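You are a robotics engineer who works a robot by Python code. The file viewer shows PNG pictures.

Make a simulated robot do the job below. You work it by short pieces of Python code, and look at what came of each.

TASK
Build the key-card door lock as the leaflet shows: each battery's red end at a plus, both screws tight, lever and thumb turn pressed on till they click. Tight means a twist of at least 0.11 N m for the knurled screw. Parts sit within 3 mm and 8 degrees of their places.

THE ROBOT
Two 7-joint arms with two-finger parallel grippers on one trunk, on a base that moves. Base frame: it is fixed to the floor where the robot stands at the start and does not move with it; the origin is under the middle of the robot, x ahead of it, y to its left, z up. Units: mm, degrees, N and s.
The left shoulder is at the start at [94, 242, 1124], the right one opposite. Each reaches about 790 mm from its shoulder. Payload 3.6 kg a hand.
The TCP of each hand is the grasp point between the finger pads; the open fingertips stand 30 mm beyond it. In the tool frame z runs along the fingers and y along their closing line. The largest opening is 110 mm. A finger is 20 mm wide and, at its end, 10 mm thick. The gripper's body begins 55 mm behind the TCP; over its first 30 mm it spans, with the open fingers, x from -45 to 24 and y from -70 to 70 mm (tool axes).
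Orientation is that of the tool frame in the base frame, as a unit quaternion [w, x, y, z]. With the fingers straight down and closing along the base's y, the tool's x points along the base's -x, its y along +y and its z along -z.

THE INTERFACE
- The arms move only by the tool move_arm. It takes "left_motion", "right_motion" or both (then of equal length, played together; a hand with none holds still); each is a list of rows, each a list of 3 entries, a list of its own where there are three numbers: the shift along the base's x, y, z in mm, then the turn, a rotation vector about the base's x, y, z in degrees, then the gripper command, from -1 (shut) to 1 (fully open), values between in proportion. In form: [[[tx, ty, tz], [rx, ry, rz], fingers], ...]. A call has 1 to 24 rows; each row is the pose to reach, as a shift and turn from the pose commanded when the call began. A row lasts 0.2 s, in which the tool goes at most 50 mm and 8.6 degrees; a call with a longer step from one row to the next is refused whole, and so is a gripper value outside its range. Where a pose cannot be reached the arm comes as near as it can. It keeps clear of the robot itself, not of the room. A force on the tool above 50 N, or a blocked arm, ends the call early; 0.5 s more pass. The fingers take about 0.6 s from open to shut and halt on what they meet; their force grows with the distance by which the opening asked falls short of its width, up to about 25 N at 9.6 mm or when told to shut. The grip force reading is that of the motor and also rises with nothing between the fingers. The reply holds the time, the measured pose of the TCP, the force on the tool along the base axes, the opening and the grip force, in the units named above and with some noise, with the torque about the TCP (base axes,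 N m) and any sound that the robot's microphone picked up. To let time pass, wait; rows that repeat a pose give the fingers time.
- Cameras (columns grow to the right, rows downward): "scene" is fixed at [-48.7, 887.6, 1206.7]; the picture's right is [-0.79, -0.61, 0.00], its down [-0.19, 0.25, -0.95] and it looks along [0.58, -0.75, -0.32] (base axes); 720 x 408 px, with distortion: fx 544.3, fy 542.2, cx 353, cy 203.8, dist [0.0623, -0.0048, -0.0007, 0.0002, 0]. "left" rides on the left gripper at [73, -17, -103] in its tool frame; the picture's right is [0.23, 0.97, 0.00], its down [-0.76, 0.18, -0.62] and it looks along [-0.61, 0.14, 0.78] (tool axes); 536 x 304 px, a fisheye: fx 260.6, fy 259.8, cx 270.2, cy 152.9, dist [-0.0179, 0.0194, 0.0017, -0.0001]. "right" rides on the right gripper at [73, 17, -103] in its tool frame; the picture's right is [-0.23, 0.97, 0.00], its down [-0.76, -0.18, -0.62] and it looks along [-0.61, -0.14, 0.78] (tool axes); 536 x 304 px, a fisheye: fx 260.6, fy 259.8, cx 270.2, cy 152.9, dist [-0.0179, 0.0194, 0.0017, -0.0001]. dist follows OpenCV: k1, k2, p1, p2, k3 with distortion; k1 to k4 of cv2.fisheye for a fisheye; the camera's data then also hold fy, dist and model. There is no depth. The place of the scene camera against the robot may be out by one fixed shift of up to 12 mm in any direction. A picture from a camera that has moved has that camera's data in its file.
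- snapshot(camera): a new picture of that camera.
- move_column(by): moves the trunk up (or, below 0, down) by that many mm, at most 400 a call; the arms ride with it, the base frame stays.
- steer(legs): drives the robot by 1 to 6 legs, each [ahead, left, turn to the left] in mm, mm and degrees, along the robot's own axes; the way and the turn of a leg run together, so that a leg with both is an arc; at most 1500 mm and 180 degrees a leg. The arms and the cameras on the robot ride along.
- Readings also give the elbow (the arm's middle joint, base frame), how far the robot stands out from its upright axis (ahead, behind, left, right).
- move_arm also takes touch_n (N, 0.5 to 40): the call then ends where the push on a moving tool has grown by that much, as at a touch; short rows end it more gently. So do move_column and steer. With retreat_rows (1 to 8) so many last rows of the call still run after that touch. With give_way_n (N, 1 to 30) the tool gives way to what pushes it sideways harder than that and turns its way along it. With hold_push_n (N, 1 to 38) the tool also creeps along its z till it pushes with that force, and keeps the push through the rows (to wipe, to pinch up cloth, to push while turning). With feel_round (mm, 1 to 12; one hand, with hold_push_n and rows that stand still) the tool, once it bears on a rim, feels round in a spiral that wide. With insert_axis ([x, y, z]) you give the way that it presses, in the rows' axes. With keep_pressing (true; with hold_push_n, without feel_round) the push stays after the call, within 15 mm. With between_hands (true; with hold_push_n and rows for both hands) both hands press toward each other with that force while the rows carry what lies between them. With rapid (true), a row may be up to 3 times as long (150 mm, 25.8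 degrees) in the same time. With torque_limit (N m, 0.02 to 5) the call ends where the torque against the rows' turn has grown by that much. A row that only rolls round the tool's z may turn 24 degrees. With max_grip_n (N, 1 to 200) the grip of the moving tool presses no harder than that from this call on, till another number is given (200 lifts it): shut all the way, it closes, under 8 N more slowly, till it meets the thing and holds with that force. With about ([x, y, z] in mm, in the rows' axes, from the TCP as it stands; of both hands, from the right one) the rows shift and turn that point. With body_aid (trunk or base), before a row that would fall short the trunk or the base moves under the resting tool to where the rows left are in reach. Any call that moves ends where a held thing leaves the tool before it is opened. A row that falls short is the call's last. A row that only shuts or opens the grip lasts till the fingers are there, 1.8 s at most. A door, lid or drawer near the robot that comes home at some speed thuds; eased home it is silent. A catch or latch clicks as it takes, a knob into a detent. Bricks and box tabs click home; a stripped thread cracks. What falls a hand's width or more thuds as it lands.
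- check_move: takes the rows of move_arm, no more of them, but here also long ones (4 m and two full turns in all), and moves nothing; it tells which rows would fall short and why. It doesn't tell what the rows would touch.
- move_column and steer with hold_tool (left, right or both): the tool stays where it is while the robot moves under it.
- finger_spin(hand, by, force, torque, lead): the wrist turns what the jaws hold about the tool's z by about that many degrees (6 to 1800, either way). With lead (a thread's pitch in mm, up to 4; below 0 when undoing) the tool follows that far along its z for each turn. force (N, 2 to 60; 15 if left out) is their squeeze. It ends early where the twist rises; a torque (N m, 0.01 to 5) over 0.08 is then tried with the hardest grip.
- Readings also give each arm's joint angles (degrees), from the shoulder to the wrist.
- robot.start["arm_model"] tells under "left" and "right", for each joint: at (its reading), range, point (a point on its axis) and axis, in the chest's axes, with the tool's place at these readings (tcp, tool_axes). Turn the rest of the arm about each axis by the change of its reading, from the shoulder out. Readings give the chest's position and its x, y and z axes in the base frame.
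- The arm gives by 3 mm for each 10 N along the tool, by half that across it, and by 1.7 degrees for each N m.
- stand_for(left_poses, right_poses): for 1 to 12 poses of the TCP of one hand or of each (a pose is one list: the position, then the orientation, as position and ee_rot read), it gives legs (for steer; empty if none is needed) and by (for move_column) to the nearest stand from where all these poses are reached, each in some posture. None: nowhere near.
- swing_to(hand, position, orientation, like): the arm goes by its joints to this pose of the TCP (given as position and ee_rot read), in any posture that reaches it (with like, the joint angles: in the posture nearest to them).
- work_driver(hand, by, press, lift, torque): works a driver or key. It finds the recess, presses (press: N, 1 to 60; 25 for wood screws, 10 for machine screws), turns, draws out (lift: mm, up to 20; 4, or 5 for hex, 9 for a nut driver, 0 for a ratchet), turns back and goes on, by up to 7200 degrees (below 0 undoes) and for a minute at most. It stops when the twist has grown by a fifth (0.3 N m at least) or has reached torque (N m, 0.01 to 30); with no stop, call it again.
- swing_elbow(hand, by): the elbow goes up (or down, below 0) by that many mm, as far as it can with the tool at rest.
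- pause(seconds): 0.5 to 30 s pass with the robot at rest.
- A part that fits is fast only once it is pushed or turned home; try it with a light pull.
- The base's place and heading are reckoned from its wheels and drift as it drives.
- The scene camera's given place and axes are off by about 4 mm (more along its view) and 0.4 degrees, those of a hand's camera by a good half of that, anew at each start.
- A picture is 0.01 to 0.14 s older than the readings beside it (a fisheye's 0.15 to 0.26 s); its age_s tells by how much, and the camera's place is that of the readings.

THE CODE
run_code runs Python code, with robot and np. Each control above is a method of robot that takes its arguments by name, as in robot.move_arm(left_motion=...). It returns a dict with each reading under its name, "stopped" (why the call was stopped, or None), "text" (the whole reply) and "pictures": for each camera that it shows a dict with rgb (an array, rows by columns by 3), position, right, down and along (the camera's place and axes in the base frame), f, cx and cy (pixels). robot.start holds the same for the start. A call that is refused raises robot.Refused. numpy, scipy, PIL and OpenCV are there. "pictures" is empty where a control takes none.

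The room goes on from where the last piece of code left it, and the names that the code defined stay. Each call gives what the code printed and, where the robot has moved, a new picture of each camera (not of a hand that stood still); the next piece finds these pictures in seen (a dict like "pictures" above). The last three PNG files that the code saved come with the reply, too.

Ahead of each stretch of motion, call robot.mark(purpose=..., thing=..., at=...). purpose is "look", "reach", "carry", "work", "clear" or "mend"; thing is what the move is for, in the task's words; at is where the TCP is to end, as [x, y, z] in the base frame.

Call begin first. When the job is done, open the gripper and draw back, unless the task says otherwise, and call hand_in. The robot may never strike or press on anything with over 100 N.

Request:
begin()

```text
The code runs in /workdir/runs/start0.
clock: 0.0
left_position: [356.9, 286.3, 1108.4]
left_ee_rot: [-0.001, -0.001, 1.0, 0.0]
left_contact_force: [0.2, 0.1, 0.5]
left_moment: [0.0, -0.01, 0.02]
left_grip_width: 110.0
left_grasp_force: 0.1
left_joint angles: [3.0, 125.5, 32.6, 127.4, 161.3, -101.0, 79.6]
left_elbow: [149.2, 487.0, 1312.3]
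right_position: [347.2, -25.7, 1059.0]
right_ee_rot: [-0.001, 0.0, 1.0, 0.0]
right_contact_force: [-0.3, 0.3, 0.5]
right_moment: [0.02, -0.03, 0.06]
right_grip_width: 109.8
right_grasp_force: 0.1
right_joint angles: [115.6, 17.6, -78.0, 119.0, -111.7, 120.4, -117.0]
right_elbow: [389.8, -310.7, 1200.3]
trunk travel left (down, up): [-241.0, 522.0]
robot x, y, heading: [1.9, 3.7, 0.2]
stands out: [457.0, 270.0, 564.0, 371.0]
chest position: [74.5, -0.3, 1127.5]
chest axes: [[0.9786, 0.0, -0.2059], [0.0, 1.0, -0.0001], [0.2059, 0.0001, 0.9786]]
at 0 s; pictures: scene, right, left
```

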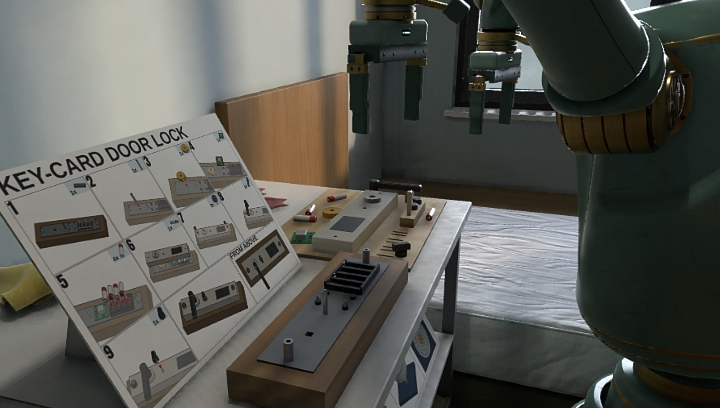

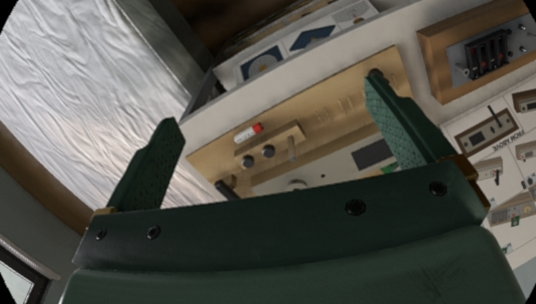

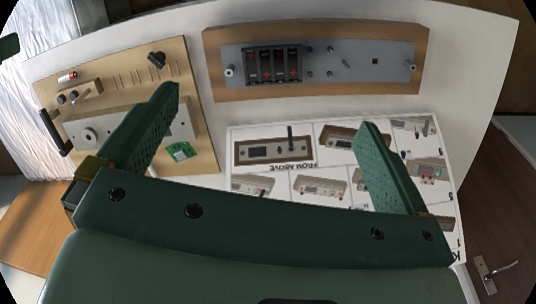

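```python
import cv2, os
from PIL import Image
print(robot.start.keys())
P=robot.start['pictures']
for k,v in P.items():
    print(k,{a:(b if a!='rgb' else b.shape) for a,b in v.items()})
print(robot.start['arm_model'])
def crop(pic,x0,y0,x1,y1,s,name):
    im=pic['rgb'] if isinstance(pic,dict) else pic
    c=im[y0:y1,x0:x1]
    c=cv2.resize(c,None,fx=s,fy=s,interpolation=cv2.INTER_CUBIC)
    Image.fromarray(c).save(name)
crop(P['scene'],0,100,320,408,4,'a.png')
crop(P['scene'],220,160,480,408,5,'b.png')
crop(P['left'],0,0,536,304,3,'c.png')
print(os.listdir('.'))
```

```text
dict_keys(['stopped', 'text', 'clock', 'left_position', 'left_ee_rot', 'left_contact_force', 'left_moment', 'left_grip_width', 'left_grasp_force', 'left_joint angles', 'left_elbow', 'right_position', 'right_ee_rot', 'right_contact_force', 'right_moment', 'right_grip_width', 'right_grasp_force', 'right_joint angles', 'right_elbow', 'trunk travel left (down, up)', 'robot x, y, heading', 'stands out', 'chest position', 'chest axes', 'pictures', 'arm_model'])
scene {'position': array([ -48.7,  887.6, 1206.7]), 'right': array([-0.7936, -0.6085,  0.    ]), 'down': array([-0.1944,  0.2535, -0.9476]), 'along': array([ 0.5766, -0.752 , -0.3194]), 'f': 544.3, 'cx': 353.0, 'cy': 203.8, 'fy': 542.2, 'dist': array([ 0.0623, -0.0048, -0.0007,  0.0002,  0.    ]), 'model': 'radial', 'age_s': 0.027, 'rgb': (408, 720, 3)}
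right {'position': array([ 272.4,   -9.6, 1162.2]), 'right': array([2.266e-01, 9.740e-01, 3.000e-04]), 'down': array([ 0.7617, -0.1774,  0.6231]), 'along': array([ 0.607 , -0.1409, -0.7821]), 'f': 260.6, 'cx': 270.2, 'cy': 152.9, 'fy': 259.8, 'dist': array([-0.0179,  0.0194,  0.0017, -0.0001]), 'model': 'fisheye', 'age_s': 0.192, 'rgb': (304, 536, 3)}
left {'position': array([ 283.4,  268.4, 1212.9]), 'right': array([-2.284e-01,  9.736e-01,  3.000e-04]), 'down': array([0.7607, 0.1783, 0.6241]), 'along': array([ 0.6076,  0.1428, -0.7813]), 'f': 260.6, 'cx': 270.2, 'cy': 152.9, 'fy': 259.8, 'dist': array([-0.0179,  0.0194,  0.0017, -0.0001]), 'model': 'fisheye', 'age_s': 0.186, 'rgb': (304, 536, 3)}
{'left': {'at': [3.03, 125.46, 32.58, 127.35, 161.28, -101.0, 79.65], 'range': [[-66.0, 170.0], [-23.0, 147.0], [-147.0, 147.0], [2.0, 144.0], [-164.0, 164.0], [-164.0, 164.0], [-172.0, 172.0]], 'point': [[19.4, 173.5, 0.2], [19.4, 241.6, 0.2], [16.5, 317.8, 54.4], [33.5, 486.6, 195.1], [109.0, 431.5, 220.0], [240.0, 286.1, 226.4], [251.4, 286.1, 172.6]], 'axis': [[0.0, -1.0, -0.0001], [0.9986, 0.0, 0.0534], [0.031, -0.8144, -0.5794], [0.5743, 0.489, -0.6566], [-0.6691, 0.7425, -0.0324], [-0.9368, -0.1569, 0.3129], [-0.2072, 0.0001, 0.9783]], 'slides': [False, False, False, False, False, False, False], 'tcp': [279.4, 286.1, 40.5], 'tool_axes': [[-0.9783, -0.0015, -0.2072], [-0.0015, 1.0, -0.0004], [0.2072, -0.0001, -0.9783]]}, 'right': {'at': [115.57, 17.58, -77.96, 119.0, -111.66, 120.36, -117.05], 'range': [[-66.0, 170.0], [-23.0, 147.0], [-147.0, 147.0], [2.0, 144.0], [-164.0, 164.0], [-164.0, 164.0], [-172.0, 172.0]], 'point': [[19.4, -173.8, 0.2], [19.4, -241.9, 0.1], [99.9, -270.1, 38.7], [292.8, -308.9, 137.8], [293.0, -214.8, 159.9], [241.5, -26.4, 174.9], [252.8, -26.4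, 121.0]], 'axis': [[0.0, -1.0, -0.0001], [0.4321, 0.0001, -0.9018], [0.8597, -0.3021, 0.4118], [-0.4794, -0.1989, 0.8548], [-0.2626, 0.9619, 0.0766], [-0.6521, 0.3935, -0.648], [0.2056, 0.0002, -0.9786]], 'slides': [False, False, False, False, False, False, False], 'tcp': [280.6, -26.4, -11.1], 'tool_axes': [[-0.9786, -0.0004, -0.2056], [-0.0005, 1.0, 0.0001], [0.2056, 0.0002, -0.9786]]}}
['now.json', '.link', '.new', 'a.png', '.mark', 'c.png', '.shown', 'printed.txt', 'pics', 'b.png']
at 0 s; pictures: a.png, b.png, c.png
```

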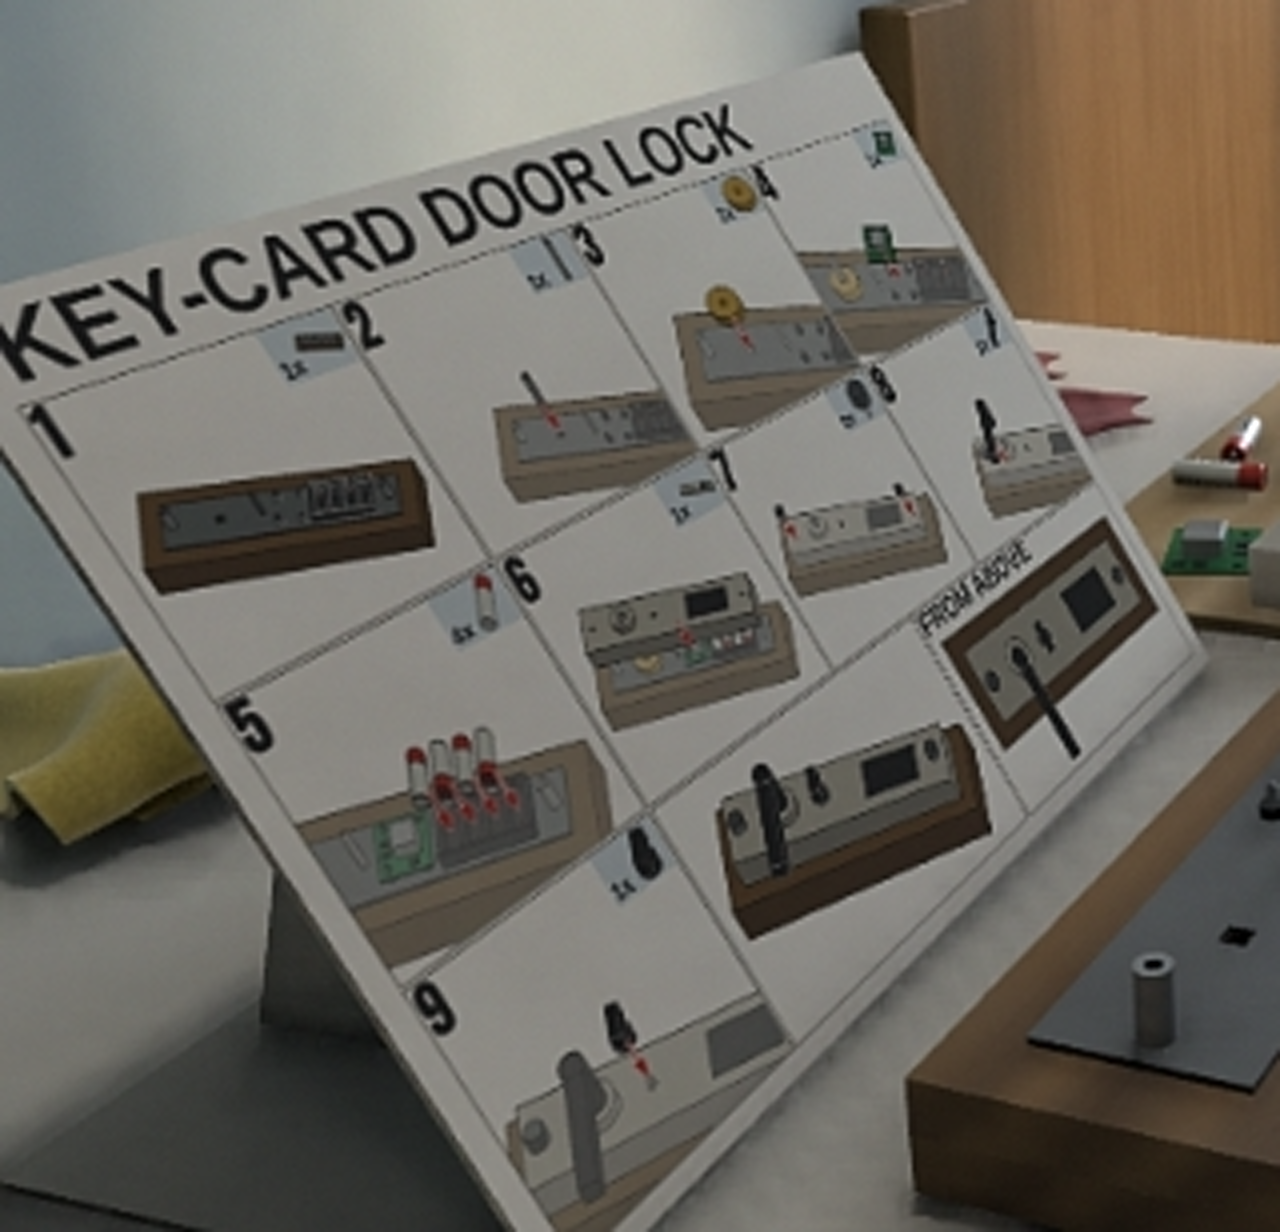

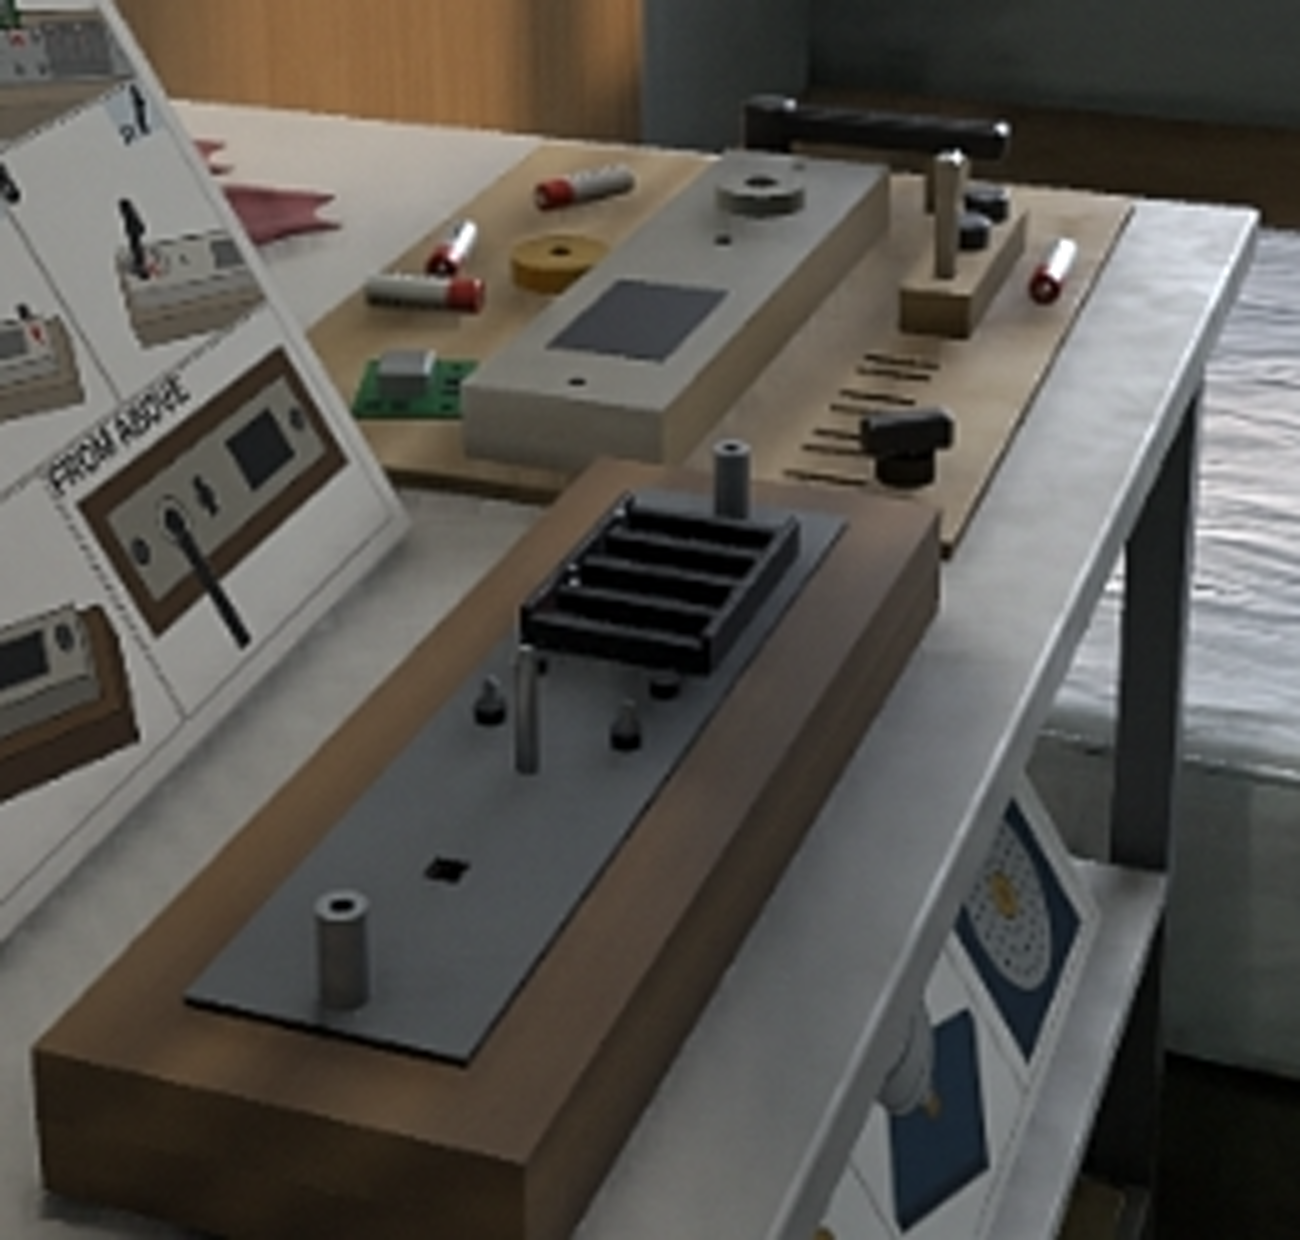

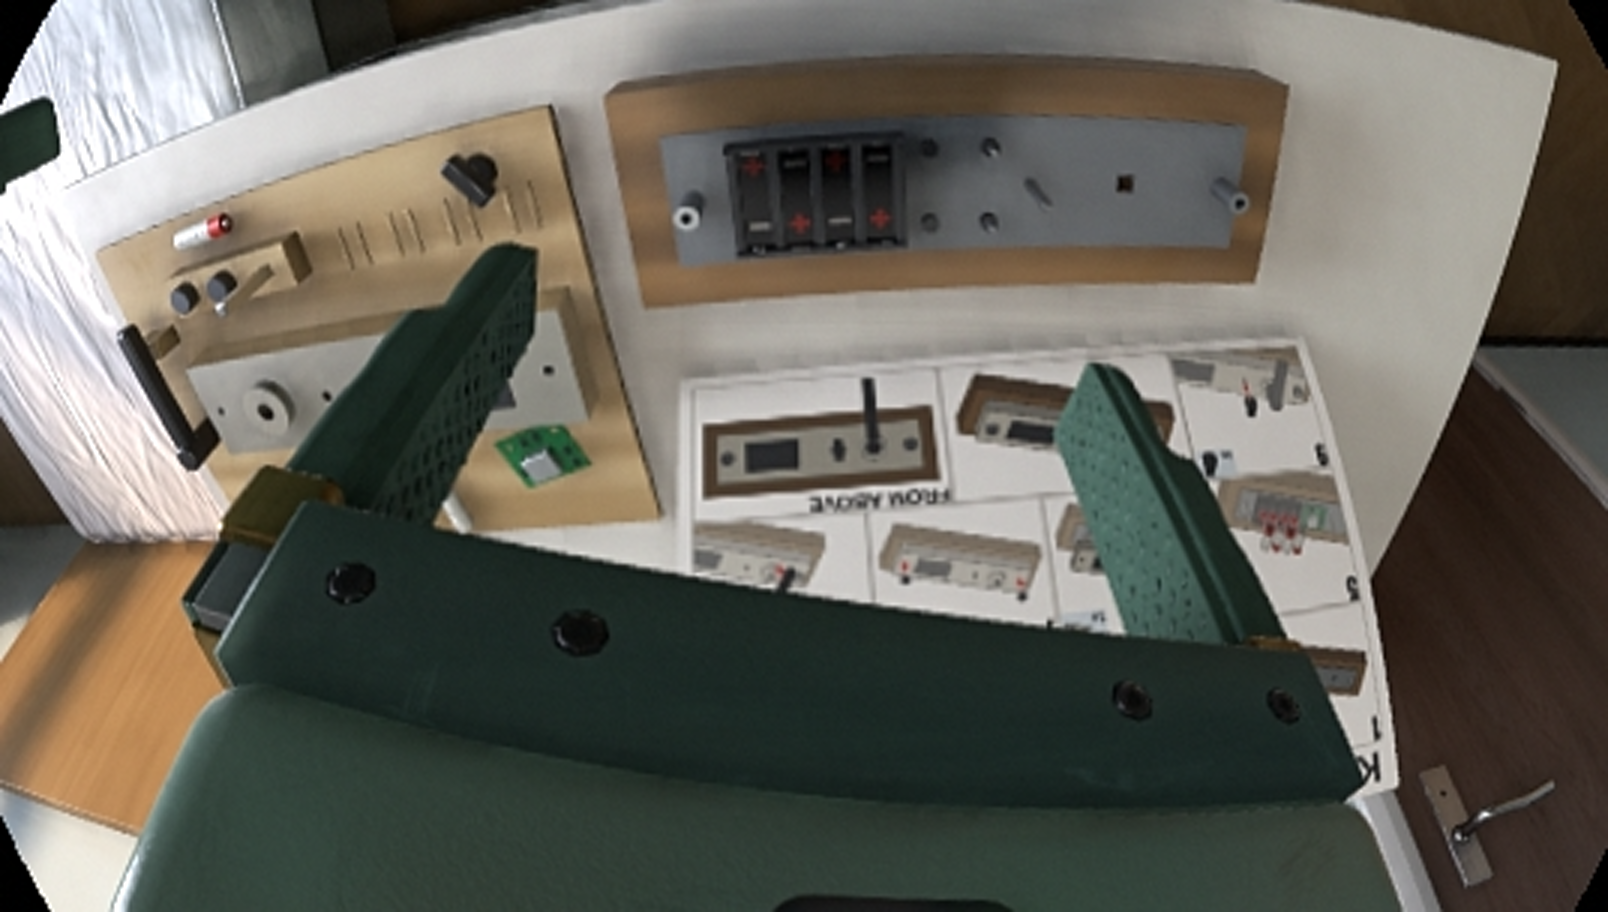

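```python
def snap(cam,n=6):
    acc=None
    for i in range(n):
        r=robot.snapshot(camera=cam)
        p=r['pictures'][cam]
        acc=p['rgb'].astype(float) if acc is None else acc+p['rgb']
    p=dict(p); p['rgb']=np.clip(acc/n+0.5,0,255).astype(np.uint8)
    p['r']={k:v for k,v in r.items() if k!='pictures'}
    return p
S0=snap('scene',10); L0=snap('left',8); R0=snap('right',8)
print(S0['r'])
print(L0['position'],R0['position'])
src=np.float32([[-10,158.5],[215,113],[302,264],[135,415]])
crop(S0,0,100,320,408,4,'a.png')
# rectify via inner frame corners
src=np.float32([[5.5,201.5],[222,130],[299,263.5],[142,412]])
dst=np.float32([[50,50],[1550,50],[1550,1050],[50,1050]])
H=cv2.getPerspectiveTransform(src,dst)
w=cv2.warpPerspective(S0['rgb'],H,(1600,1100),flags=cv2.INTER_CUBIC)
w=np.clip(w*1.7,0,255).astype(np.uint8)
Image.fromarray(w).save('a.png')
crop(R0,150,0,536,250,4,'b.png')
crop(S0,280,165,450,275,9,'c.png')
```

```text
{'stopped': None, 'text': 'taken', 'taken': ''}
[ 283.4  268.4 1212.9] [ 272.4   -9.6 1162.2]
at 0 s; pictures: a.png, b.png, c.png
```

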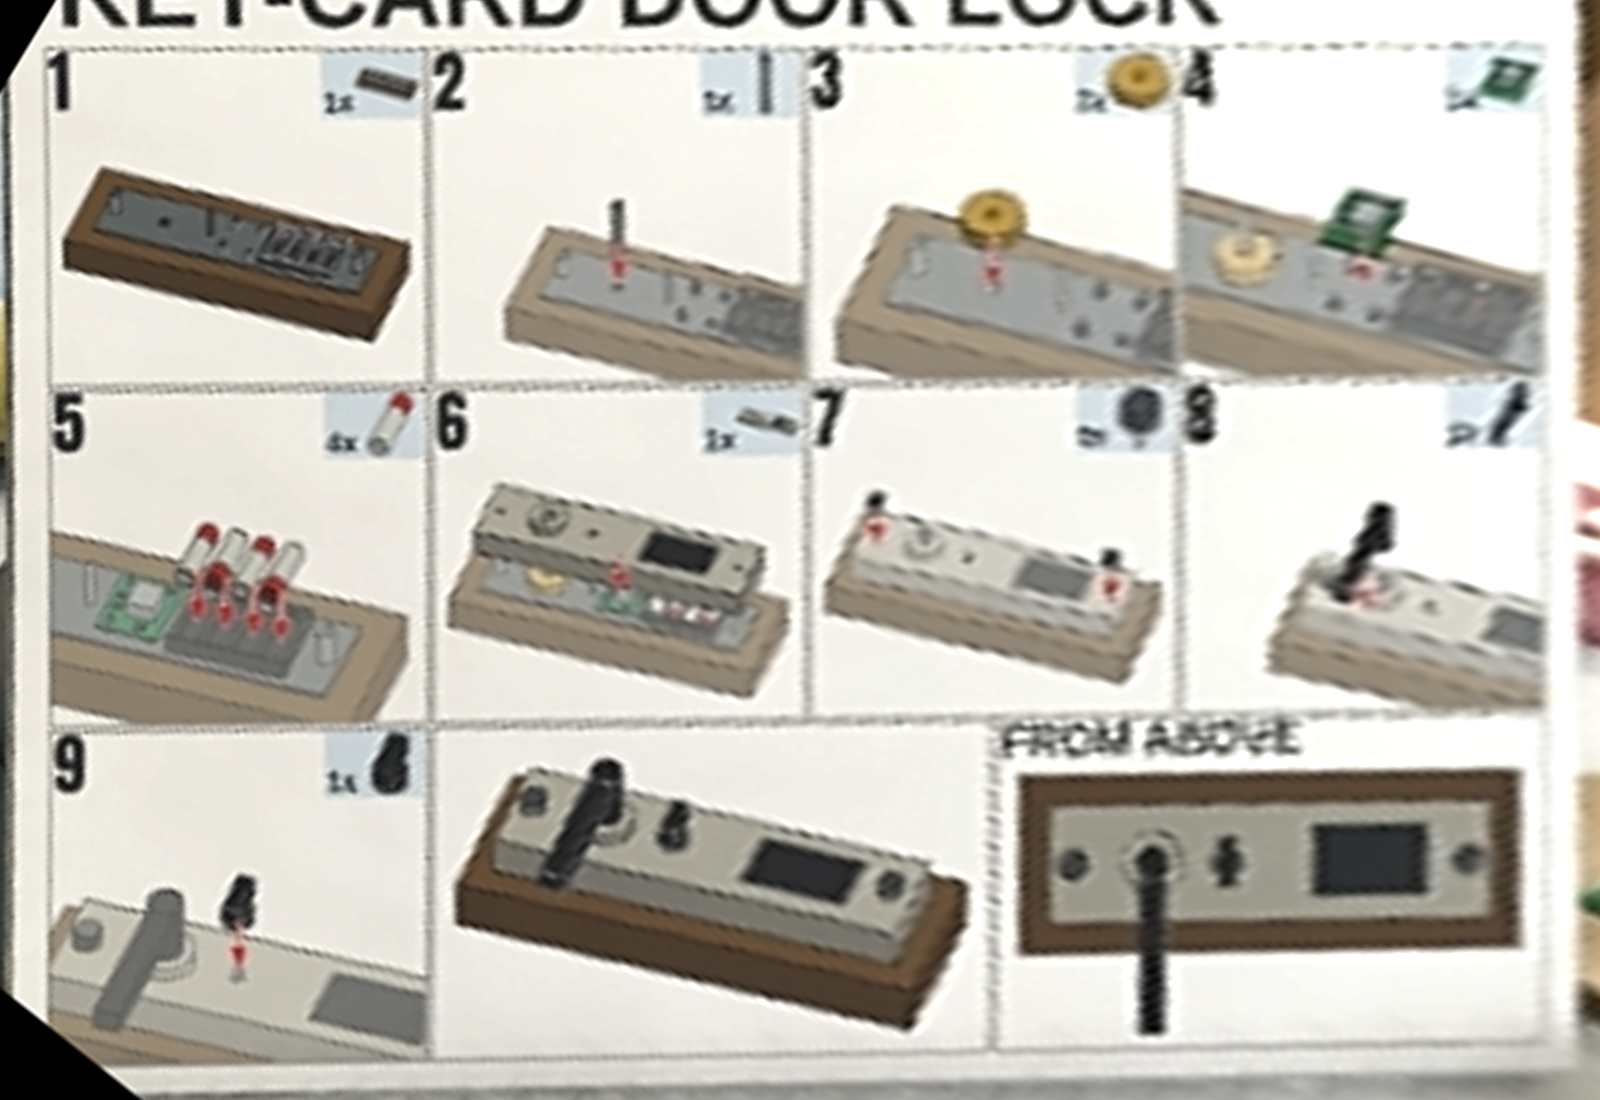

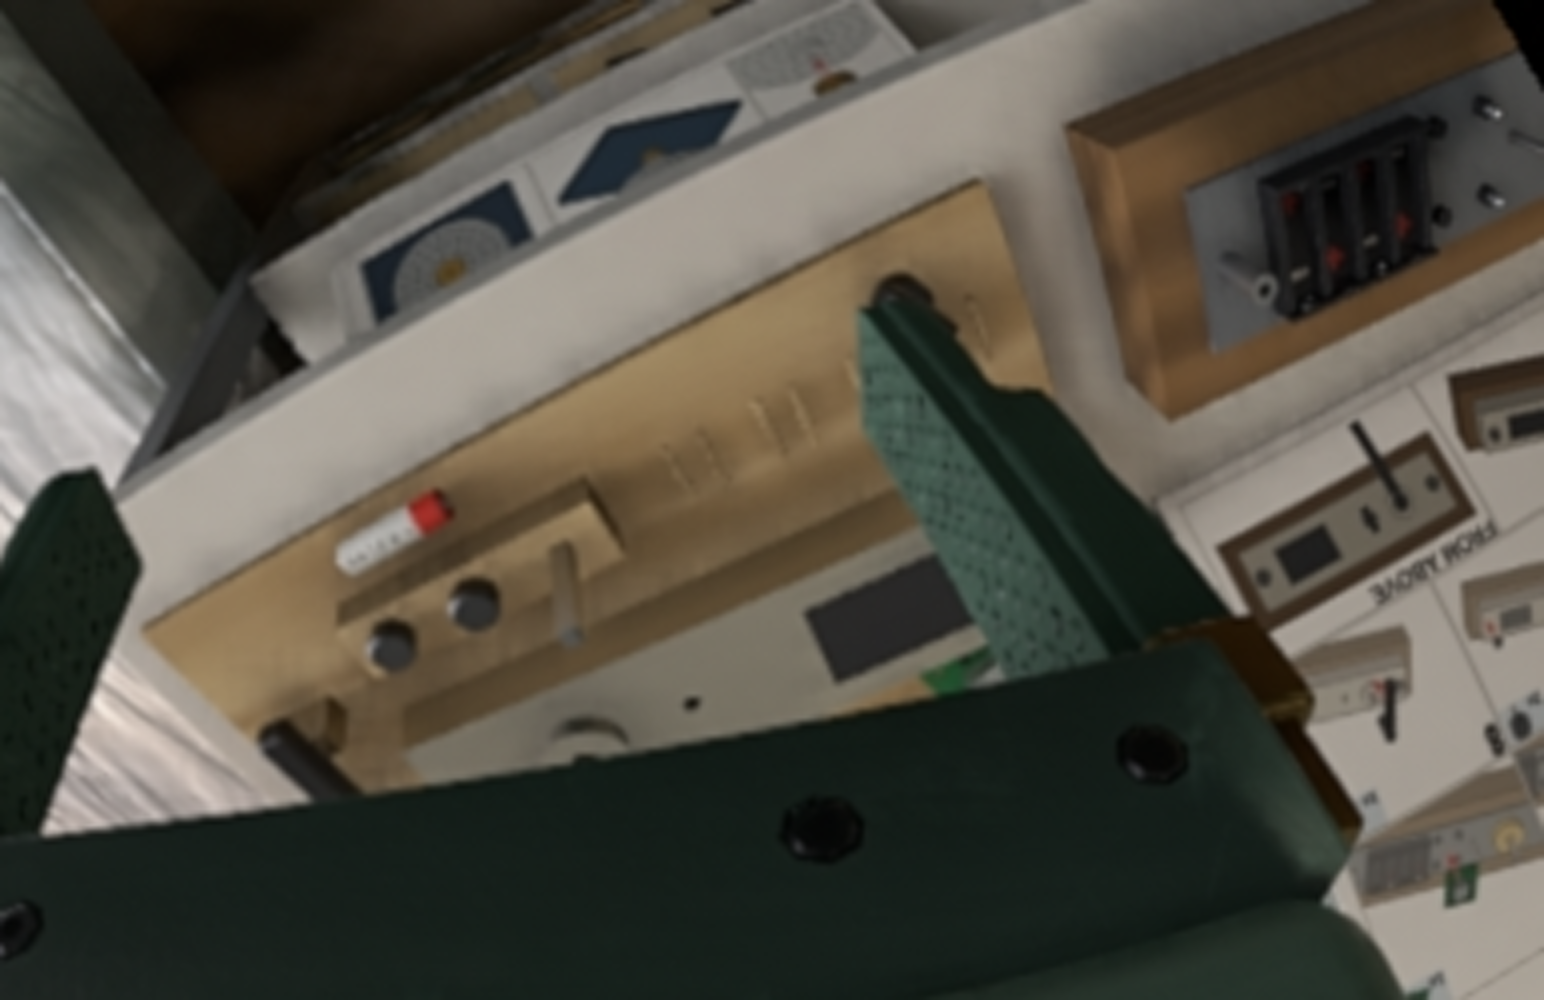

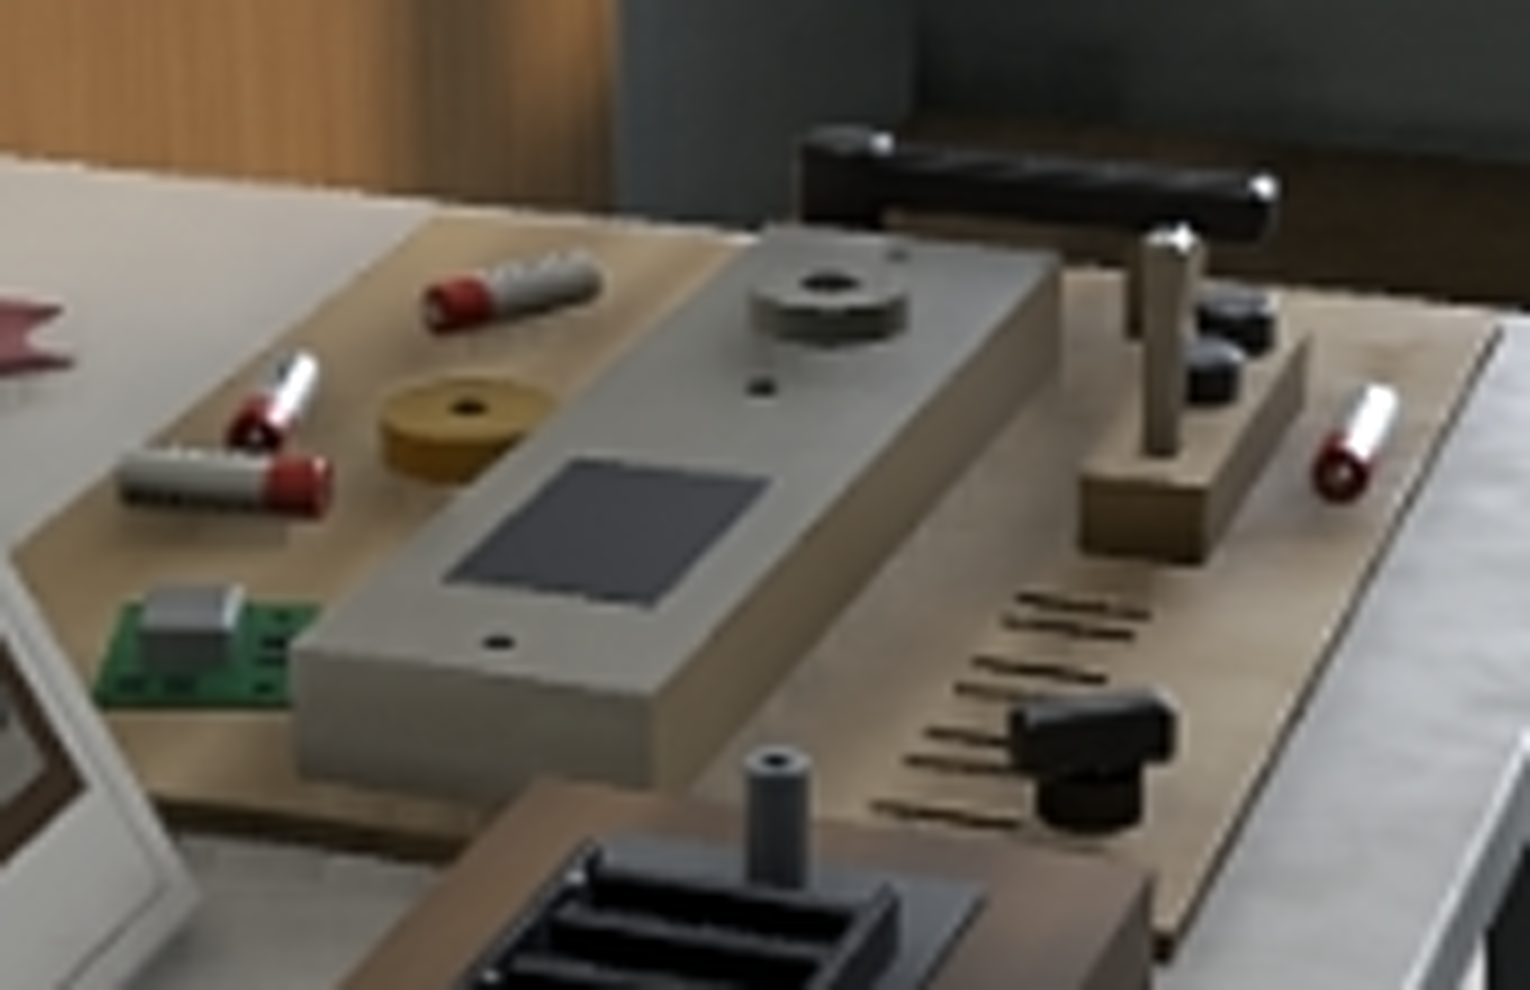

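```python
from scipy.spatial.transform import Rotation as Rot
from scipy.optimize import least_squares
np.set_printoptions(precision=2,suppress=True,linewidth=160)
def Kof(p): return np.array([[p['f'],0,p['cx']],[0,p['fy'],p['cy']],[0,0,1.]])
def Rof(p):
    M=np.array([p['right'],p['down'],p['along']],float)
    u,s,vt=np.linalg.svd(M); return u@vt
def proj(p,X):
    X=np.atleast_2d(np.array(X,float)); c=(X-p['position'])@Rof(p).T
    d=p['dist']
    if p['model']=='fisheye':
        r=np.hypot(c[:,0],c[:,1]); th=np.arctan2(r,c[:,2]); t2=th*th
        td=th*(1+d[0]*t2+d[1]*t2**2+d[2]*t2**3+d[3]*t2**4)
        s=td/np.maximum(r,1e-9); x=c[:,0]*s; y=c[:,1]*s
    else:
        a=c[:,0]/c[:,2]; b=c[:,1]/c[:,2]; r2=a*a+b*b
        k=1+d[0]*r2+d[1]*r2**2+d[4]*r2**3
        x=a*k+2*d[2]*a*b+d[3]*(r2+2*a*a); y=b*k+d[2]*(r2+2*b*b)+2*d[3]*a*b
    return np.stack([p['f']*x+p['cx'],p['fy']*y+p['cy']],1)
def ray(p,uv):
    uv=np.array(uv,float).reshape(-1,1,2)
    if p['model']=='fisheye': n=cv2.fisheye.undistortPoints(uv,Kof(p),np.array(p['dist'],float))
    else: n=cv2.undistortPoints(uv,Kof(p),np.array(p['dist'],float))
    n=n.reshape(-1,2); d=np.c_[n,np.ones(len(n))]@Rof(p)
    d/=np.linalg.norm(d,axis=1)[:,None]
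    return d[0] if len(d)==1 else d
def onz(p,uv,z):
    d=np.atleast_2d(ray(p,uv)); t=(z-p['position'][2])/d[:,2]
    X=p['position']+d*t[:,None]
    return X[0] if len(X)==1 else X
def tri(*obs):
    A=np.zeros((3,3));b=np.zeros(3)
    for p,uv in obs:
        d=ray(p,uv);M=np.eye(3)-np.outer(d,d);A+=M;b+=M@p['position']
    X=np.linalg.solve(A,b)
    return X,[round(float(np.linalg.norm(np.cross(X-p['position'],ray(p,uv)))),2) for p,uv in obs]
def uc(x,y,x0,y0,s): return ((x+0.5)/s-0.5+x0,(y+0.5)/s-0.5+y0)
sb=lambda x,y:uc(x,y,220,160,5); lc=lambda x,y:uc(x,y,0,0,3); rb=lambda x,y:uc(x,y,150,0,4); sc=lambda x,y:uc(x,y,280,165,9)
print('postL',tri((S0,sb(342,905)),(L0,lc(1239,203))))
print('postR',tri((S0,sb(731,447)),(L0,lc(686,217)),(R0,rb(1264,289))), tri((L0,lc(686,217)),(R0,rb(1264,289))))
print('sq',tri((S0,sb(446,870)),(L0,lc(1125,183))))
print('pin top',tri((S0,sb(526,650)),(L0,lc(1050,204))))
print('plate c',tri((S0,sb(185,998)),(L0,lc(1229,247))),tri((S0,sb(467,1058)),(L0,lc(1246,126))))
print('plate c',tri((S0,sb(848,521)),(L0,lc(661,136)),(R0,rb(1186,190))))
print('spindle top',tri((S0,sc(1173,233)),(L0,lc(222,307)),(R0,rb(572,634))))
print('screw1',tri((S0,sc(1208,352)),(L0,lc(220,288)),(R0,rb(473,606))))
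print('screw2',tri((S0,sc(1237,298)),(L0,lc(182,299)),(R0,rb(391,648))))
print('cover pinhole',tri((S0,sc(762,386)),(L0,lc(327,396)),(R0,rb(691,703))))
print('cover hole',tri((S0,sc(499,642)),(L0,lc(548,370))))
print('cover rose',tri((S0,sc(830,283)),(L0,lc(265,411))))
print('cover hole2',tri((S0,sc(897,256)),(L0,lc(221,411))))
print('tray corner',tri((S0,sc(1165,935)),(L0,lc(551,105)),(R0,rb(982,182))))
print('tray corner',tri((S0,sc(1500,320)),(L0,lc(96,252)),(R0,rb(144,630))))
print('lever end',tri((S0,sc(1262,195)),(L0,lc(127,335)),(R0,rb(272,740))))
print('lever hub top',tri((S0,sc(845,138)),(L0,lc(188,460))))
```

```text
postL (array([339.46, 506.18, 861.54]), [2.36, 2.36])
postR (array([421.9 , 242.4 , 863.99]), [2.71, 3.08, 2.22]) (array([420.88, 241.1 , 869.13]), [1.5, 1.5])
sq (array([356.6 , 452.39, 837.07]), [2.05, 2.05])
pin top (array([371.44, 402.98, 872.71]), [1.79, 1.79])
plate c (array([369.22, 528.67, 837.48]), [2.96, 2.96]) (array([301.73, 506.79, 837.33]), [2.21, 2.21])
plate c (array([391.43, 220.69, 838.33]), [2.51, 3.04, 1.98])
spindle top (array([511.07, -32.44, 875.7 ]), [1.6, 1.29, 0.42])
screw1 (array([524.74, -71.45, 832.6 ]), [2.19, 2.95, 0.88])
screw2 (array([ 538.54, -109.69,  833.15]), [1.27, 2.09, 1.14])
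cover pinhole (array([597.72,   8.85, 832.58]), [2.61, 1.75, 0.9])
cover hole (array([547.15, 168.45, 830.52]), [2.32, 2.32])
cover rose (array([615.94, -44.69, 839.95]), [1.74, 1.74])
cover hole2 (array([633.14, -97.81, 830.41]), [2.06, 2.06])
tray corner (array([394.65, 152.15, 802.1 ]), [1.1, 1.96, 1.21])
tray corner (array([ 530.71, -233.46,  797.34]), [1.22, 2.09, 1.12])
lever end (array([ 573.52, -175.92,  837.85]), [3.05, 3.54, 0.89])
lever hub top (array([ 676.68, -135.46,  845.87]), [2.27, 2.27])
at 0 s; pictures: none, as the robot has not moved
```

```python
TH=np.radians(17.4)
A=np.array([np.cos(TH),np.sin(TH),0]);B=np.array([-np.sin(TH),np.cos(TH),0]);Z=np.array([0,0,1.])
def ab(X): X=np.array(X); return np.array([X@A,X@B,X@Z]).T
def xyz(a,b,z): return a*A+b*B+z*Z
def ortho(p,a0,a1,b0,b1,z,s,name=None,grid=50,gain=1.0):
    # up = +a, left = +b
    aa=a1-(np.arange(int((a1-a0)*s))+.5)/s; bb=b1-(np.arange(int((b1-b0)*s))+.5)/s
    BB,AA=np.meshgrid(bb,aa)
    X=AA[...,None]*A+BB[...,None]*B+z*Z
    uv=proj(p,X.reshape(-1,3)).reshape(X.shape[0],X.shape[1],2).astype(np.float32)
    im=cv2.remap(p['rgb'],uv[...,0],uv[...,1],cv2.INTER_CUBIC)
    if gain!=1: im=np.clip(255*(im/255.)**(1/gain),0,255).astype(np.uint8)
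    if grid:
        ov=im.copy()
        for a in np.arange(np.ceil(a0/grid)*grid,a1,grid):
            y=int(round((a1-a)*s-.5)); cv2.line(ov,(0,y),(im.shape[1],y),(0,255,255),1)
        for b in np.arange(np.ceil(b0/grid)*grid,b1,grid):
            x=int(round((b1-b)*s-.5)); cv2.line(ov,(x,0),(x,im.shape[0]),(0,255,255),1)
        im=cv2.addWeighted(ov,.3,im,.7,0)
        for a in np.arange(np.ceil(a0/grid)*grid,a1,grid): cv2.putText(im,'%d'%a,(2,int((a1-a)*s)-2),0,.45,(255,255,0),1)
        for b in np.arange(np.ceil(b0/grid)*grid,b1,grid): cv2.putText(im,'%d'%b,(int((b1-b)*s)+2,12),0,.45,(255,255,0),1)
    if name: Image.fromarray(im).save(name)
    return im
ortho(S0,300,900,-500,550,803,1.5,'a.png')
ortho(L0,300,900,-500,550,803,1.5,'b.png')
crop(S0,360,150,720,408,4,'c.png')
print('table corner',ab(tri((S0,sb(1258,208)),(R0,rb(120,497)))[0]))
for n,uv in dict(b1r=(440,308),b1w=(595,272),b2r=(255,432),b2w=(305,365),b3r=(325,485),b3w=(125,478),hub=(468,407),b4r=(1340,472),b4w=(1380,400),pcb=(192,600)).items():
    print(n,ab(onz(S0,sc(*uv),808 if n[0]=='b' else 813)))
```

```text
table corner [ 368.03 -324.79  819.43]
b1r [ 692.18 -264.4   808.  ]
b1w [ 665.12 -307.49  808.  ]
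b2r [ 697.04 -158.9   808.  ]
b2w [ 706.36 -209.59  808.  ]
b3r [ 665.91 -130.36  808.  ]
b3w [ 712.29 -118.56  808.  ]
hub [ 649.95 -180.57  813.  ]
b4r [ 443.23 -221.39  808.  ]
b4w [ 445.45 -276.18  808.  ]
pcb [658.02 -40.88 813.  ]
at 0 s; pictures: a.png, b.png, c.png
```

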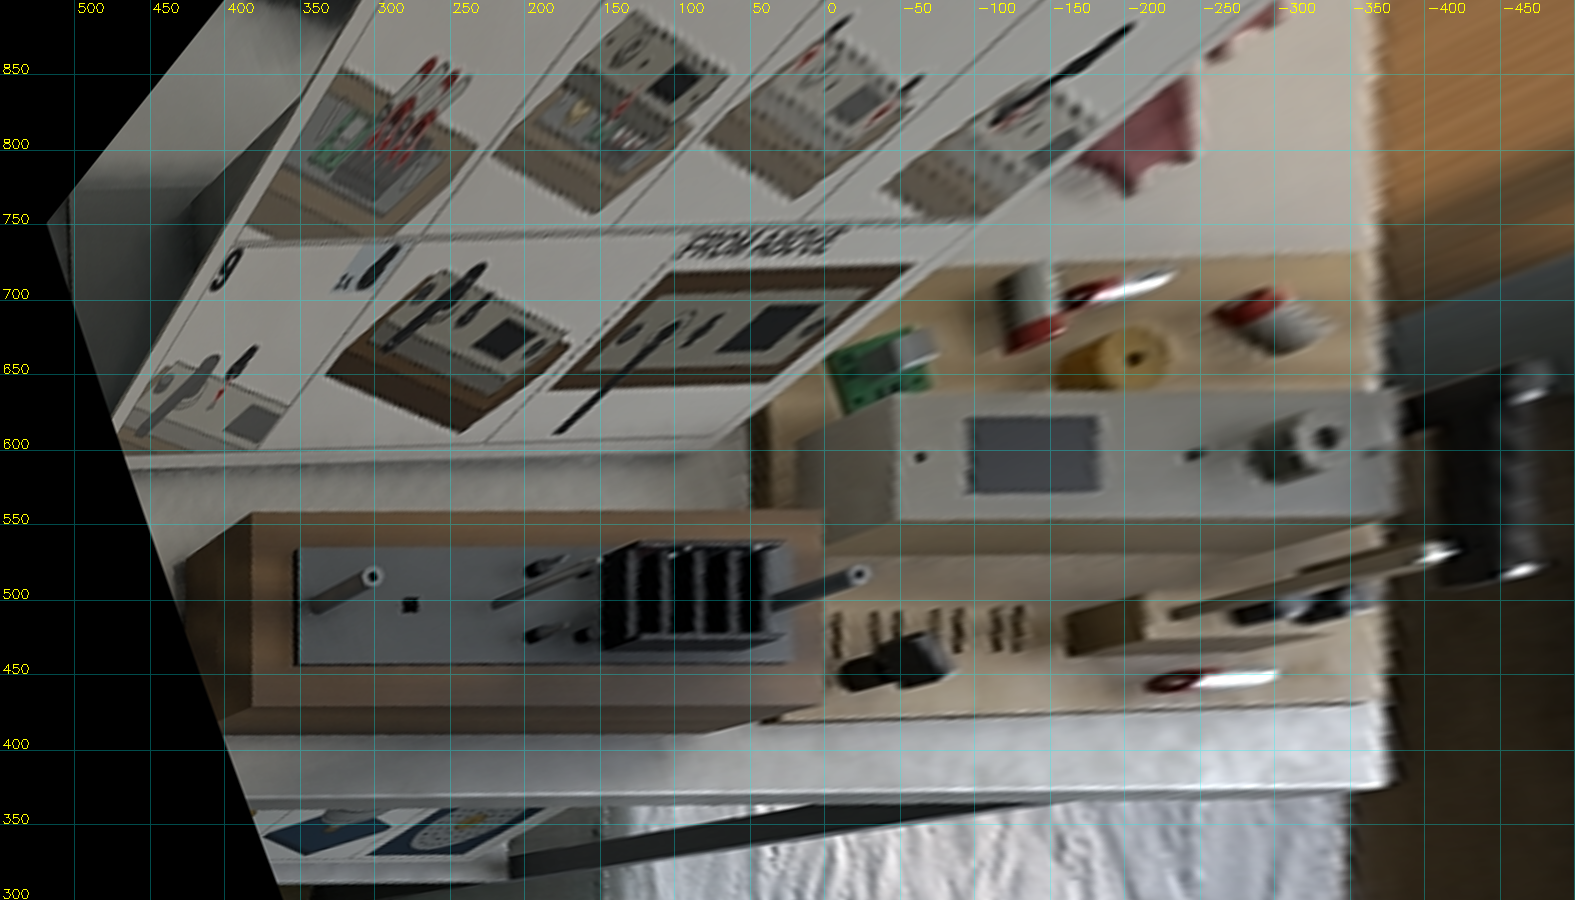

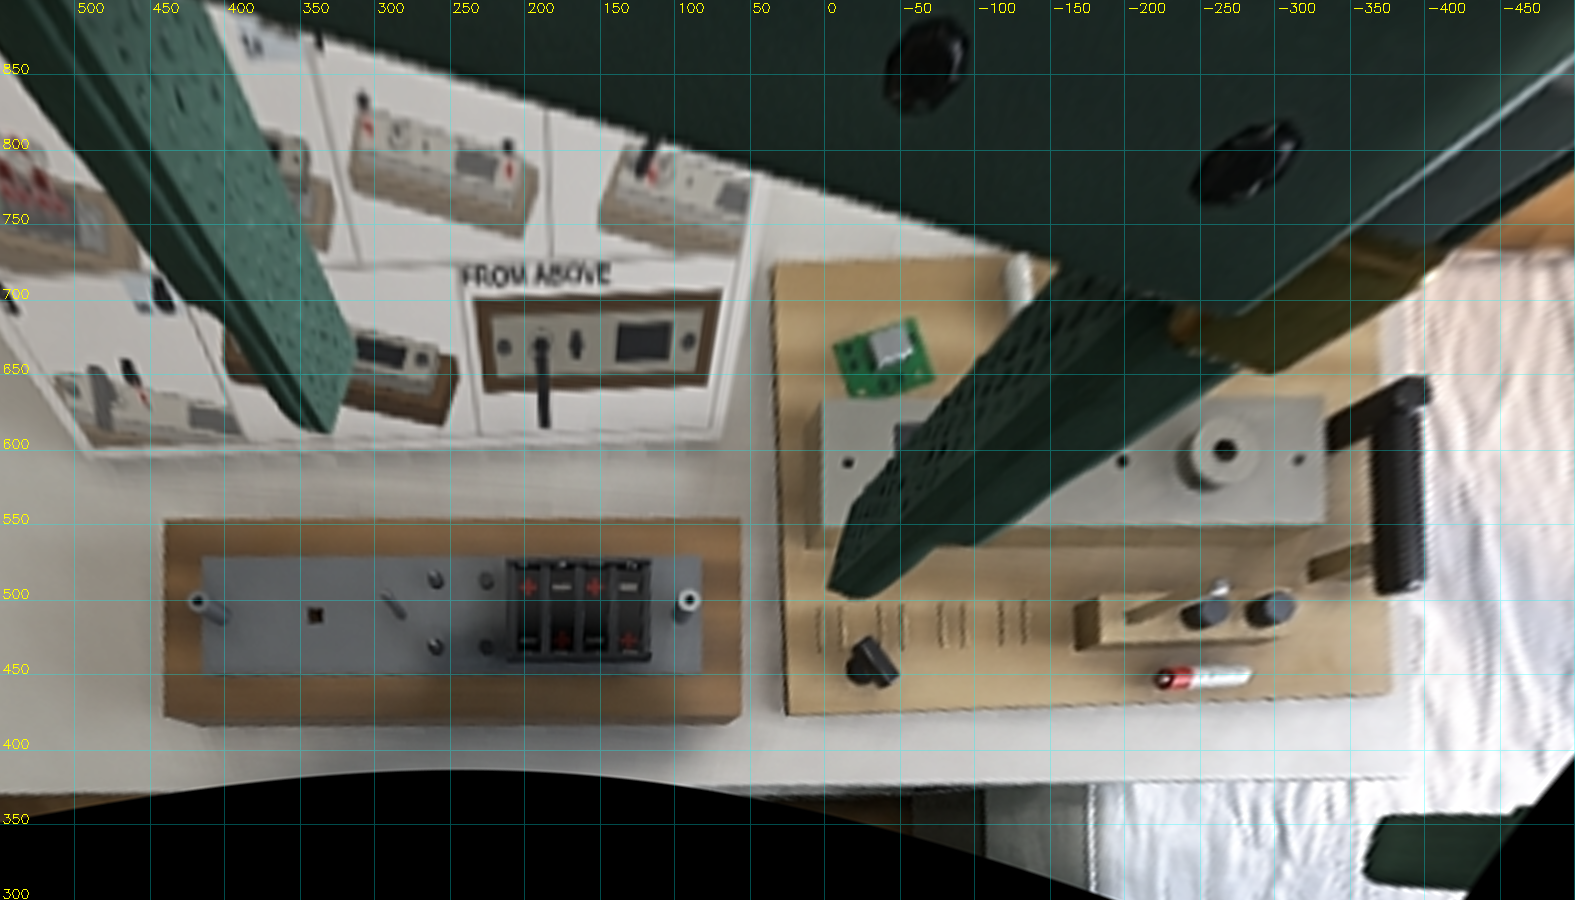

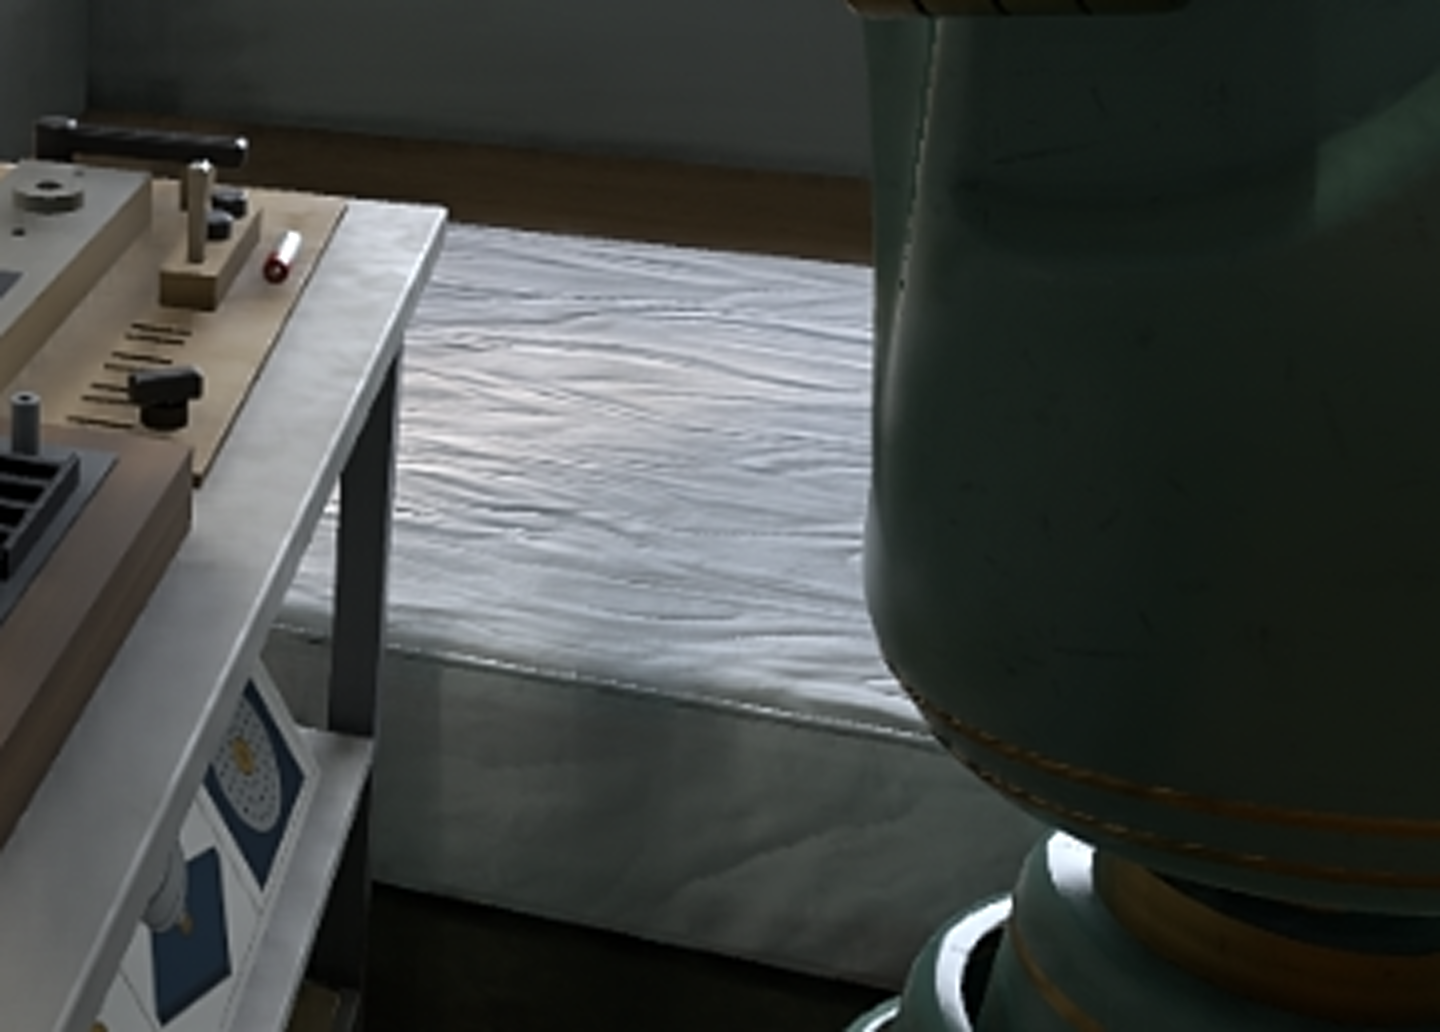

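```python
def plane_n(p,u1,u2):
    n=np.cross(ray(p,u1),ray(p,u2)); return n/np.linalg.norm(n)
n1=plane_n(S0,uc(280,625,360,150,4),uc(930,738,360,150,4))
for q in [lc(213,2),lc(243,103)]:
    d=ray(L0,q); t=((S0['position']-L0['position'])@n1)/(d@n1); print('bed edge',ab(L0['position']+t*d))
AM=robot.start['arm_model']
def fk(side,q):
    m=AM[side]; R=np.eye(3); t=np.zeros(3); pts=[]
    for i in range(7):
        p=np.array(m['point'][i]); pts.append(R@p+t)
        ax=np.array(m['axis'][i]); ax=ax/np.linalg.norm(ax)
        Ri=Rot.from_rotvec(ax*np.radians(q[i]-m['at'][i])).as_matrix()
        t=R@(p-Ri@p)+t; R=R@Ri
    return R@np.array(m['tcp'])+t, R@np.array(m['tool_axes']).T, pts
RD=np.diag([-1.,1,-1])
def Rpsi(psi): return Rot.from_euler('z',np.degrees(TH)+psi,degrees=True).as_matrix()@RD
def quat(R): q=Rot.from_matrix(R).as_quat(); return [q[3],q[0],q[1],q[2]]
def q2R(q): return Rot.from_quat([q[1],q[2],q[3],q[0]]).as_matrix()
T=dict(spindle=(478,-185,885,0),sq=(476,325,900,0),hub=(650,-180,835,0),pcb=(655,-35,835,15),pcbp=(476,240,880,0),b1=(680,-286,835,58),b2=(702,-184,835,-80),b3=(690,-125,835,15),b4=(444,-248,835,92),slot=(476,170,880,0),cov=(575,-130,840,90),covp=(476,243,875,-90),scr=(480,-266,855,0),scrp=(476,381,900,0),lev=(600,-330,860,0),tt=(450,-25,845,30))
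poses=[list(xyz(*v[:3]))+quat(Rpsi(v[3])) for k,v in T.items() if k not in('pcbp','slot','pcb','tt')]
poses=[[float(x) for x in p] for p in poses]
for kw in ('left_poses','right_poses'):
    try: print(robot.stand_for(**{kw:poses})['text'])
    except Exception as e: print(e)
```

```text
bed edge [ 268.46 -477.93  452.47]
bed edge [ 394.4  -472.25  455.01]
legs: [[75.0, -150.0, 0.0], [0.0, 0.0, -15.0]]
by: -100.0
legs: [[0.0, 150.0, 0.0], [0.0, 0.0, 30.0]]
by: -200.0
at 0 s; pictures: scene
```

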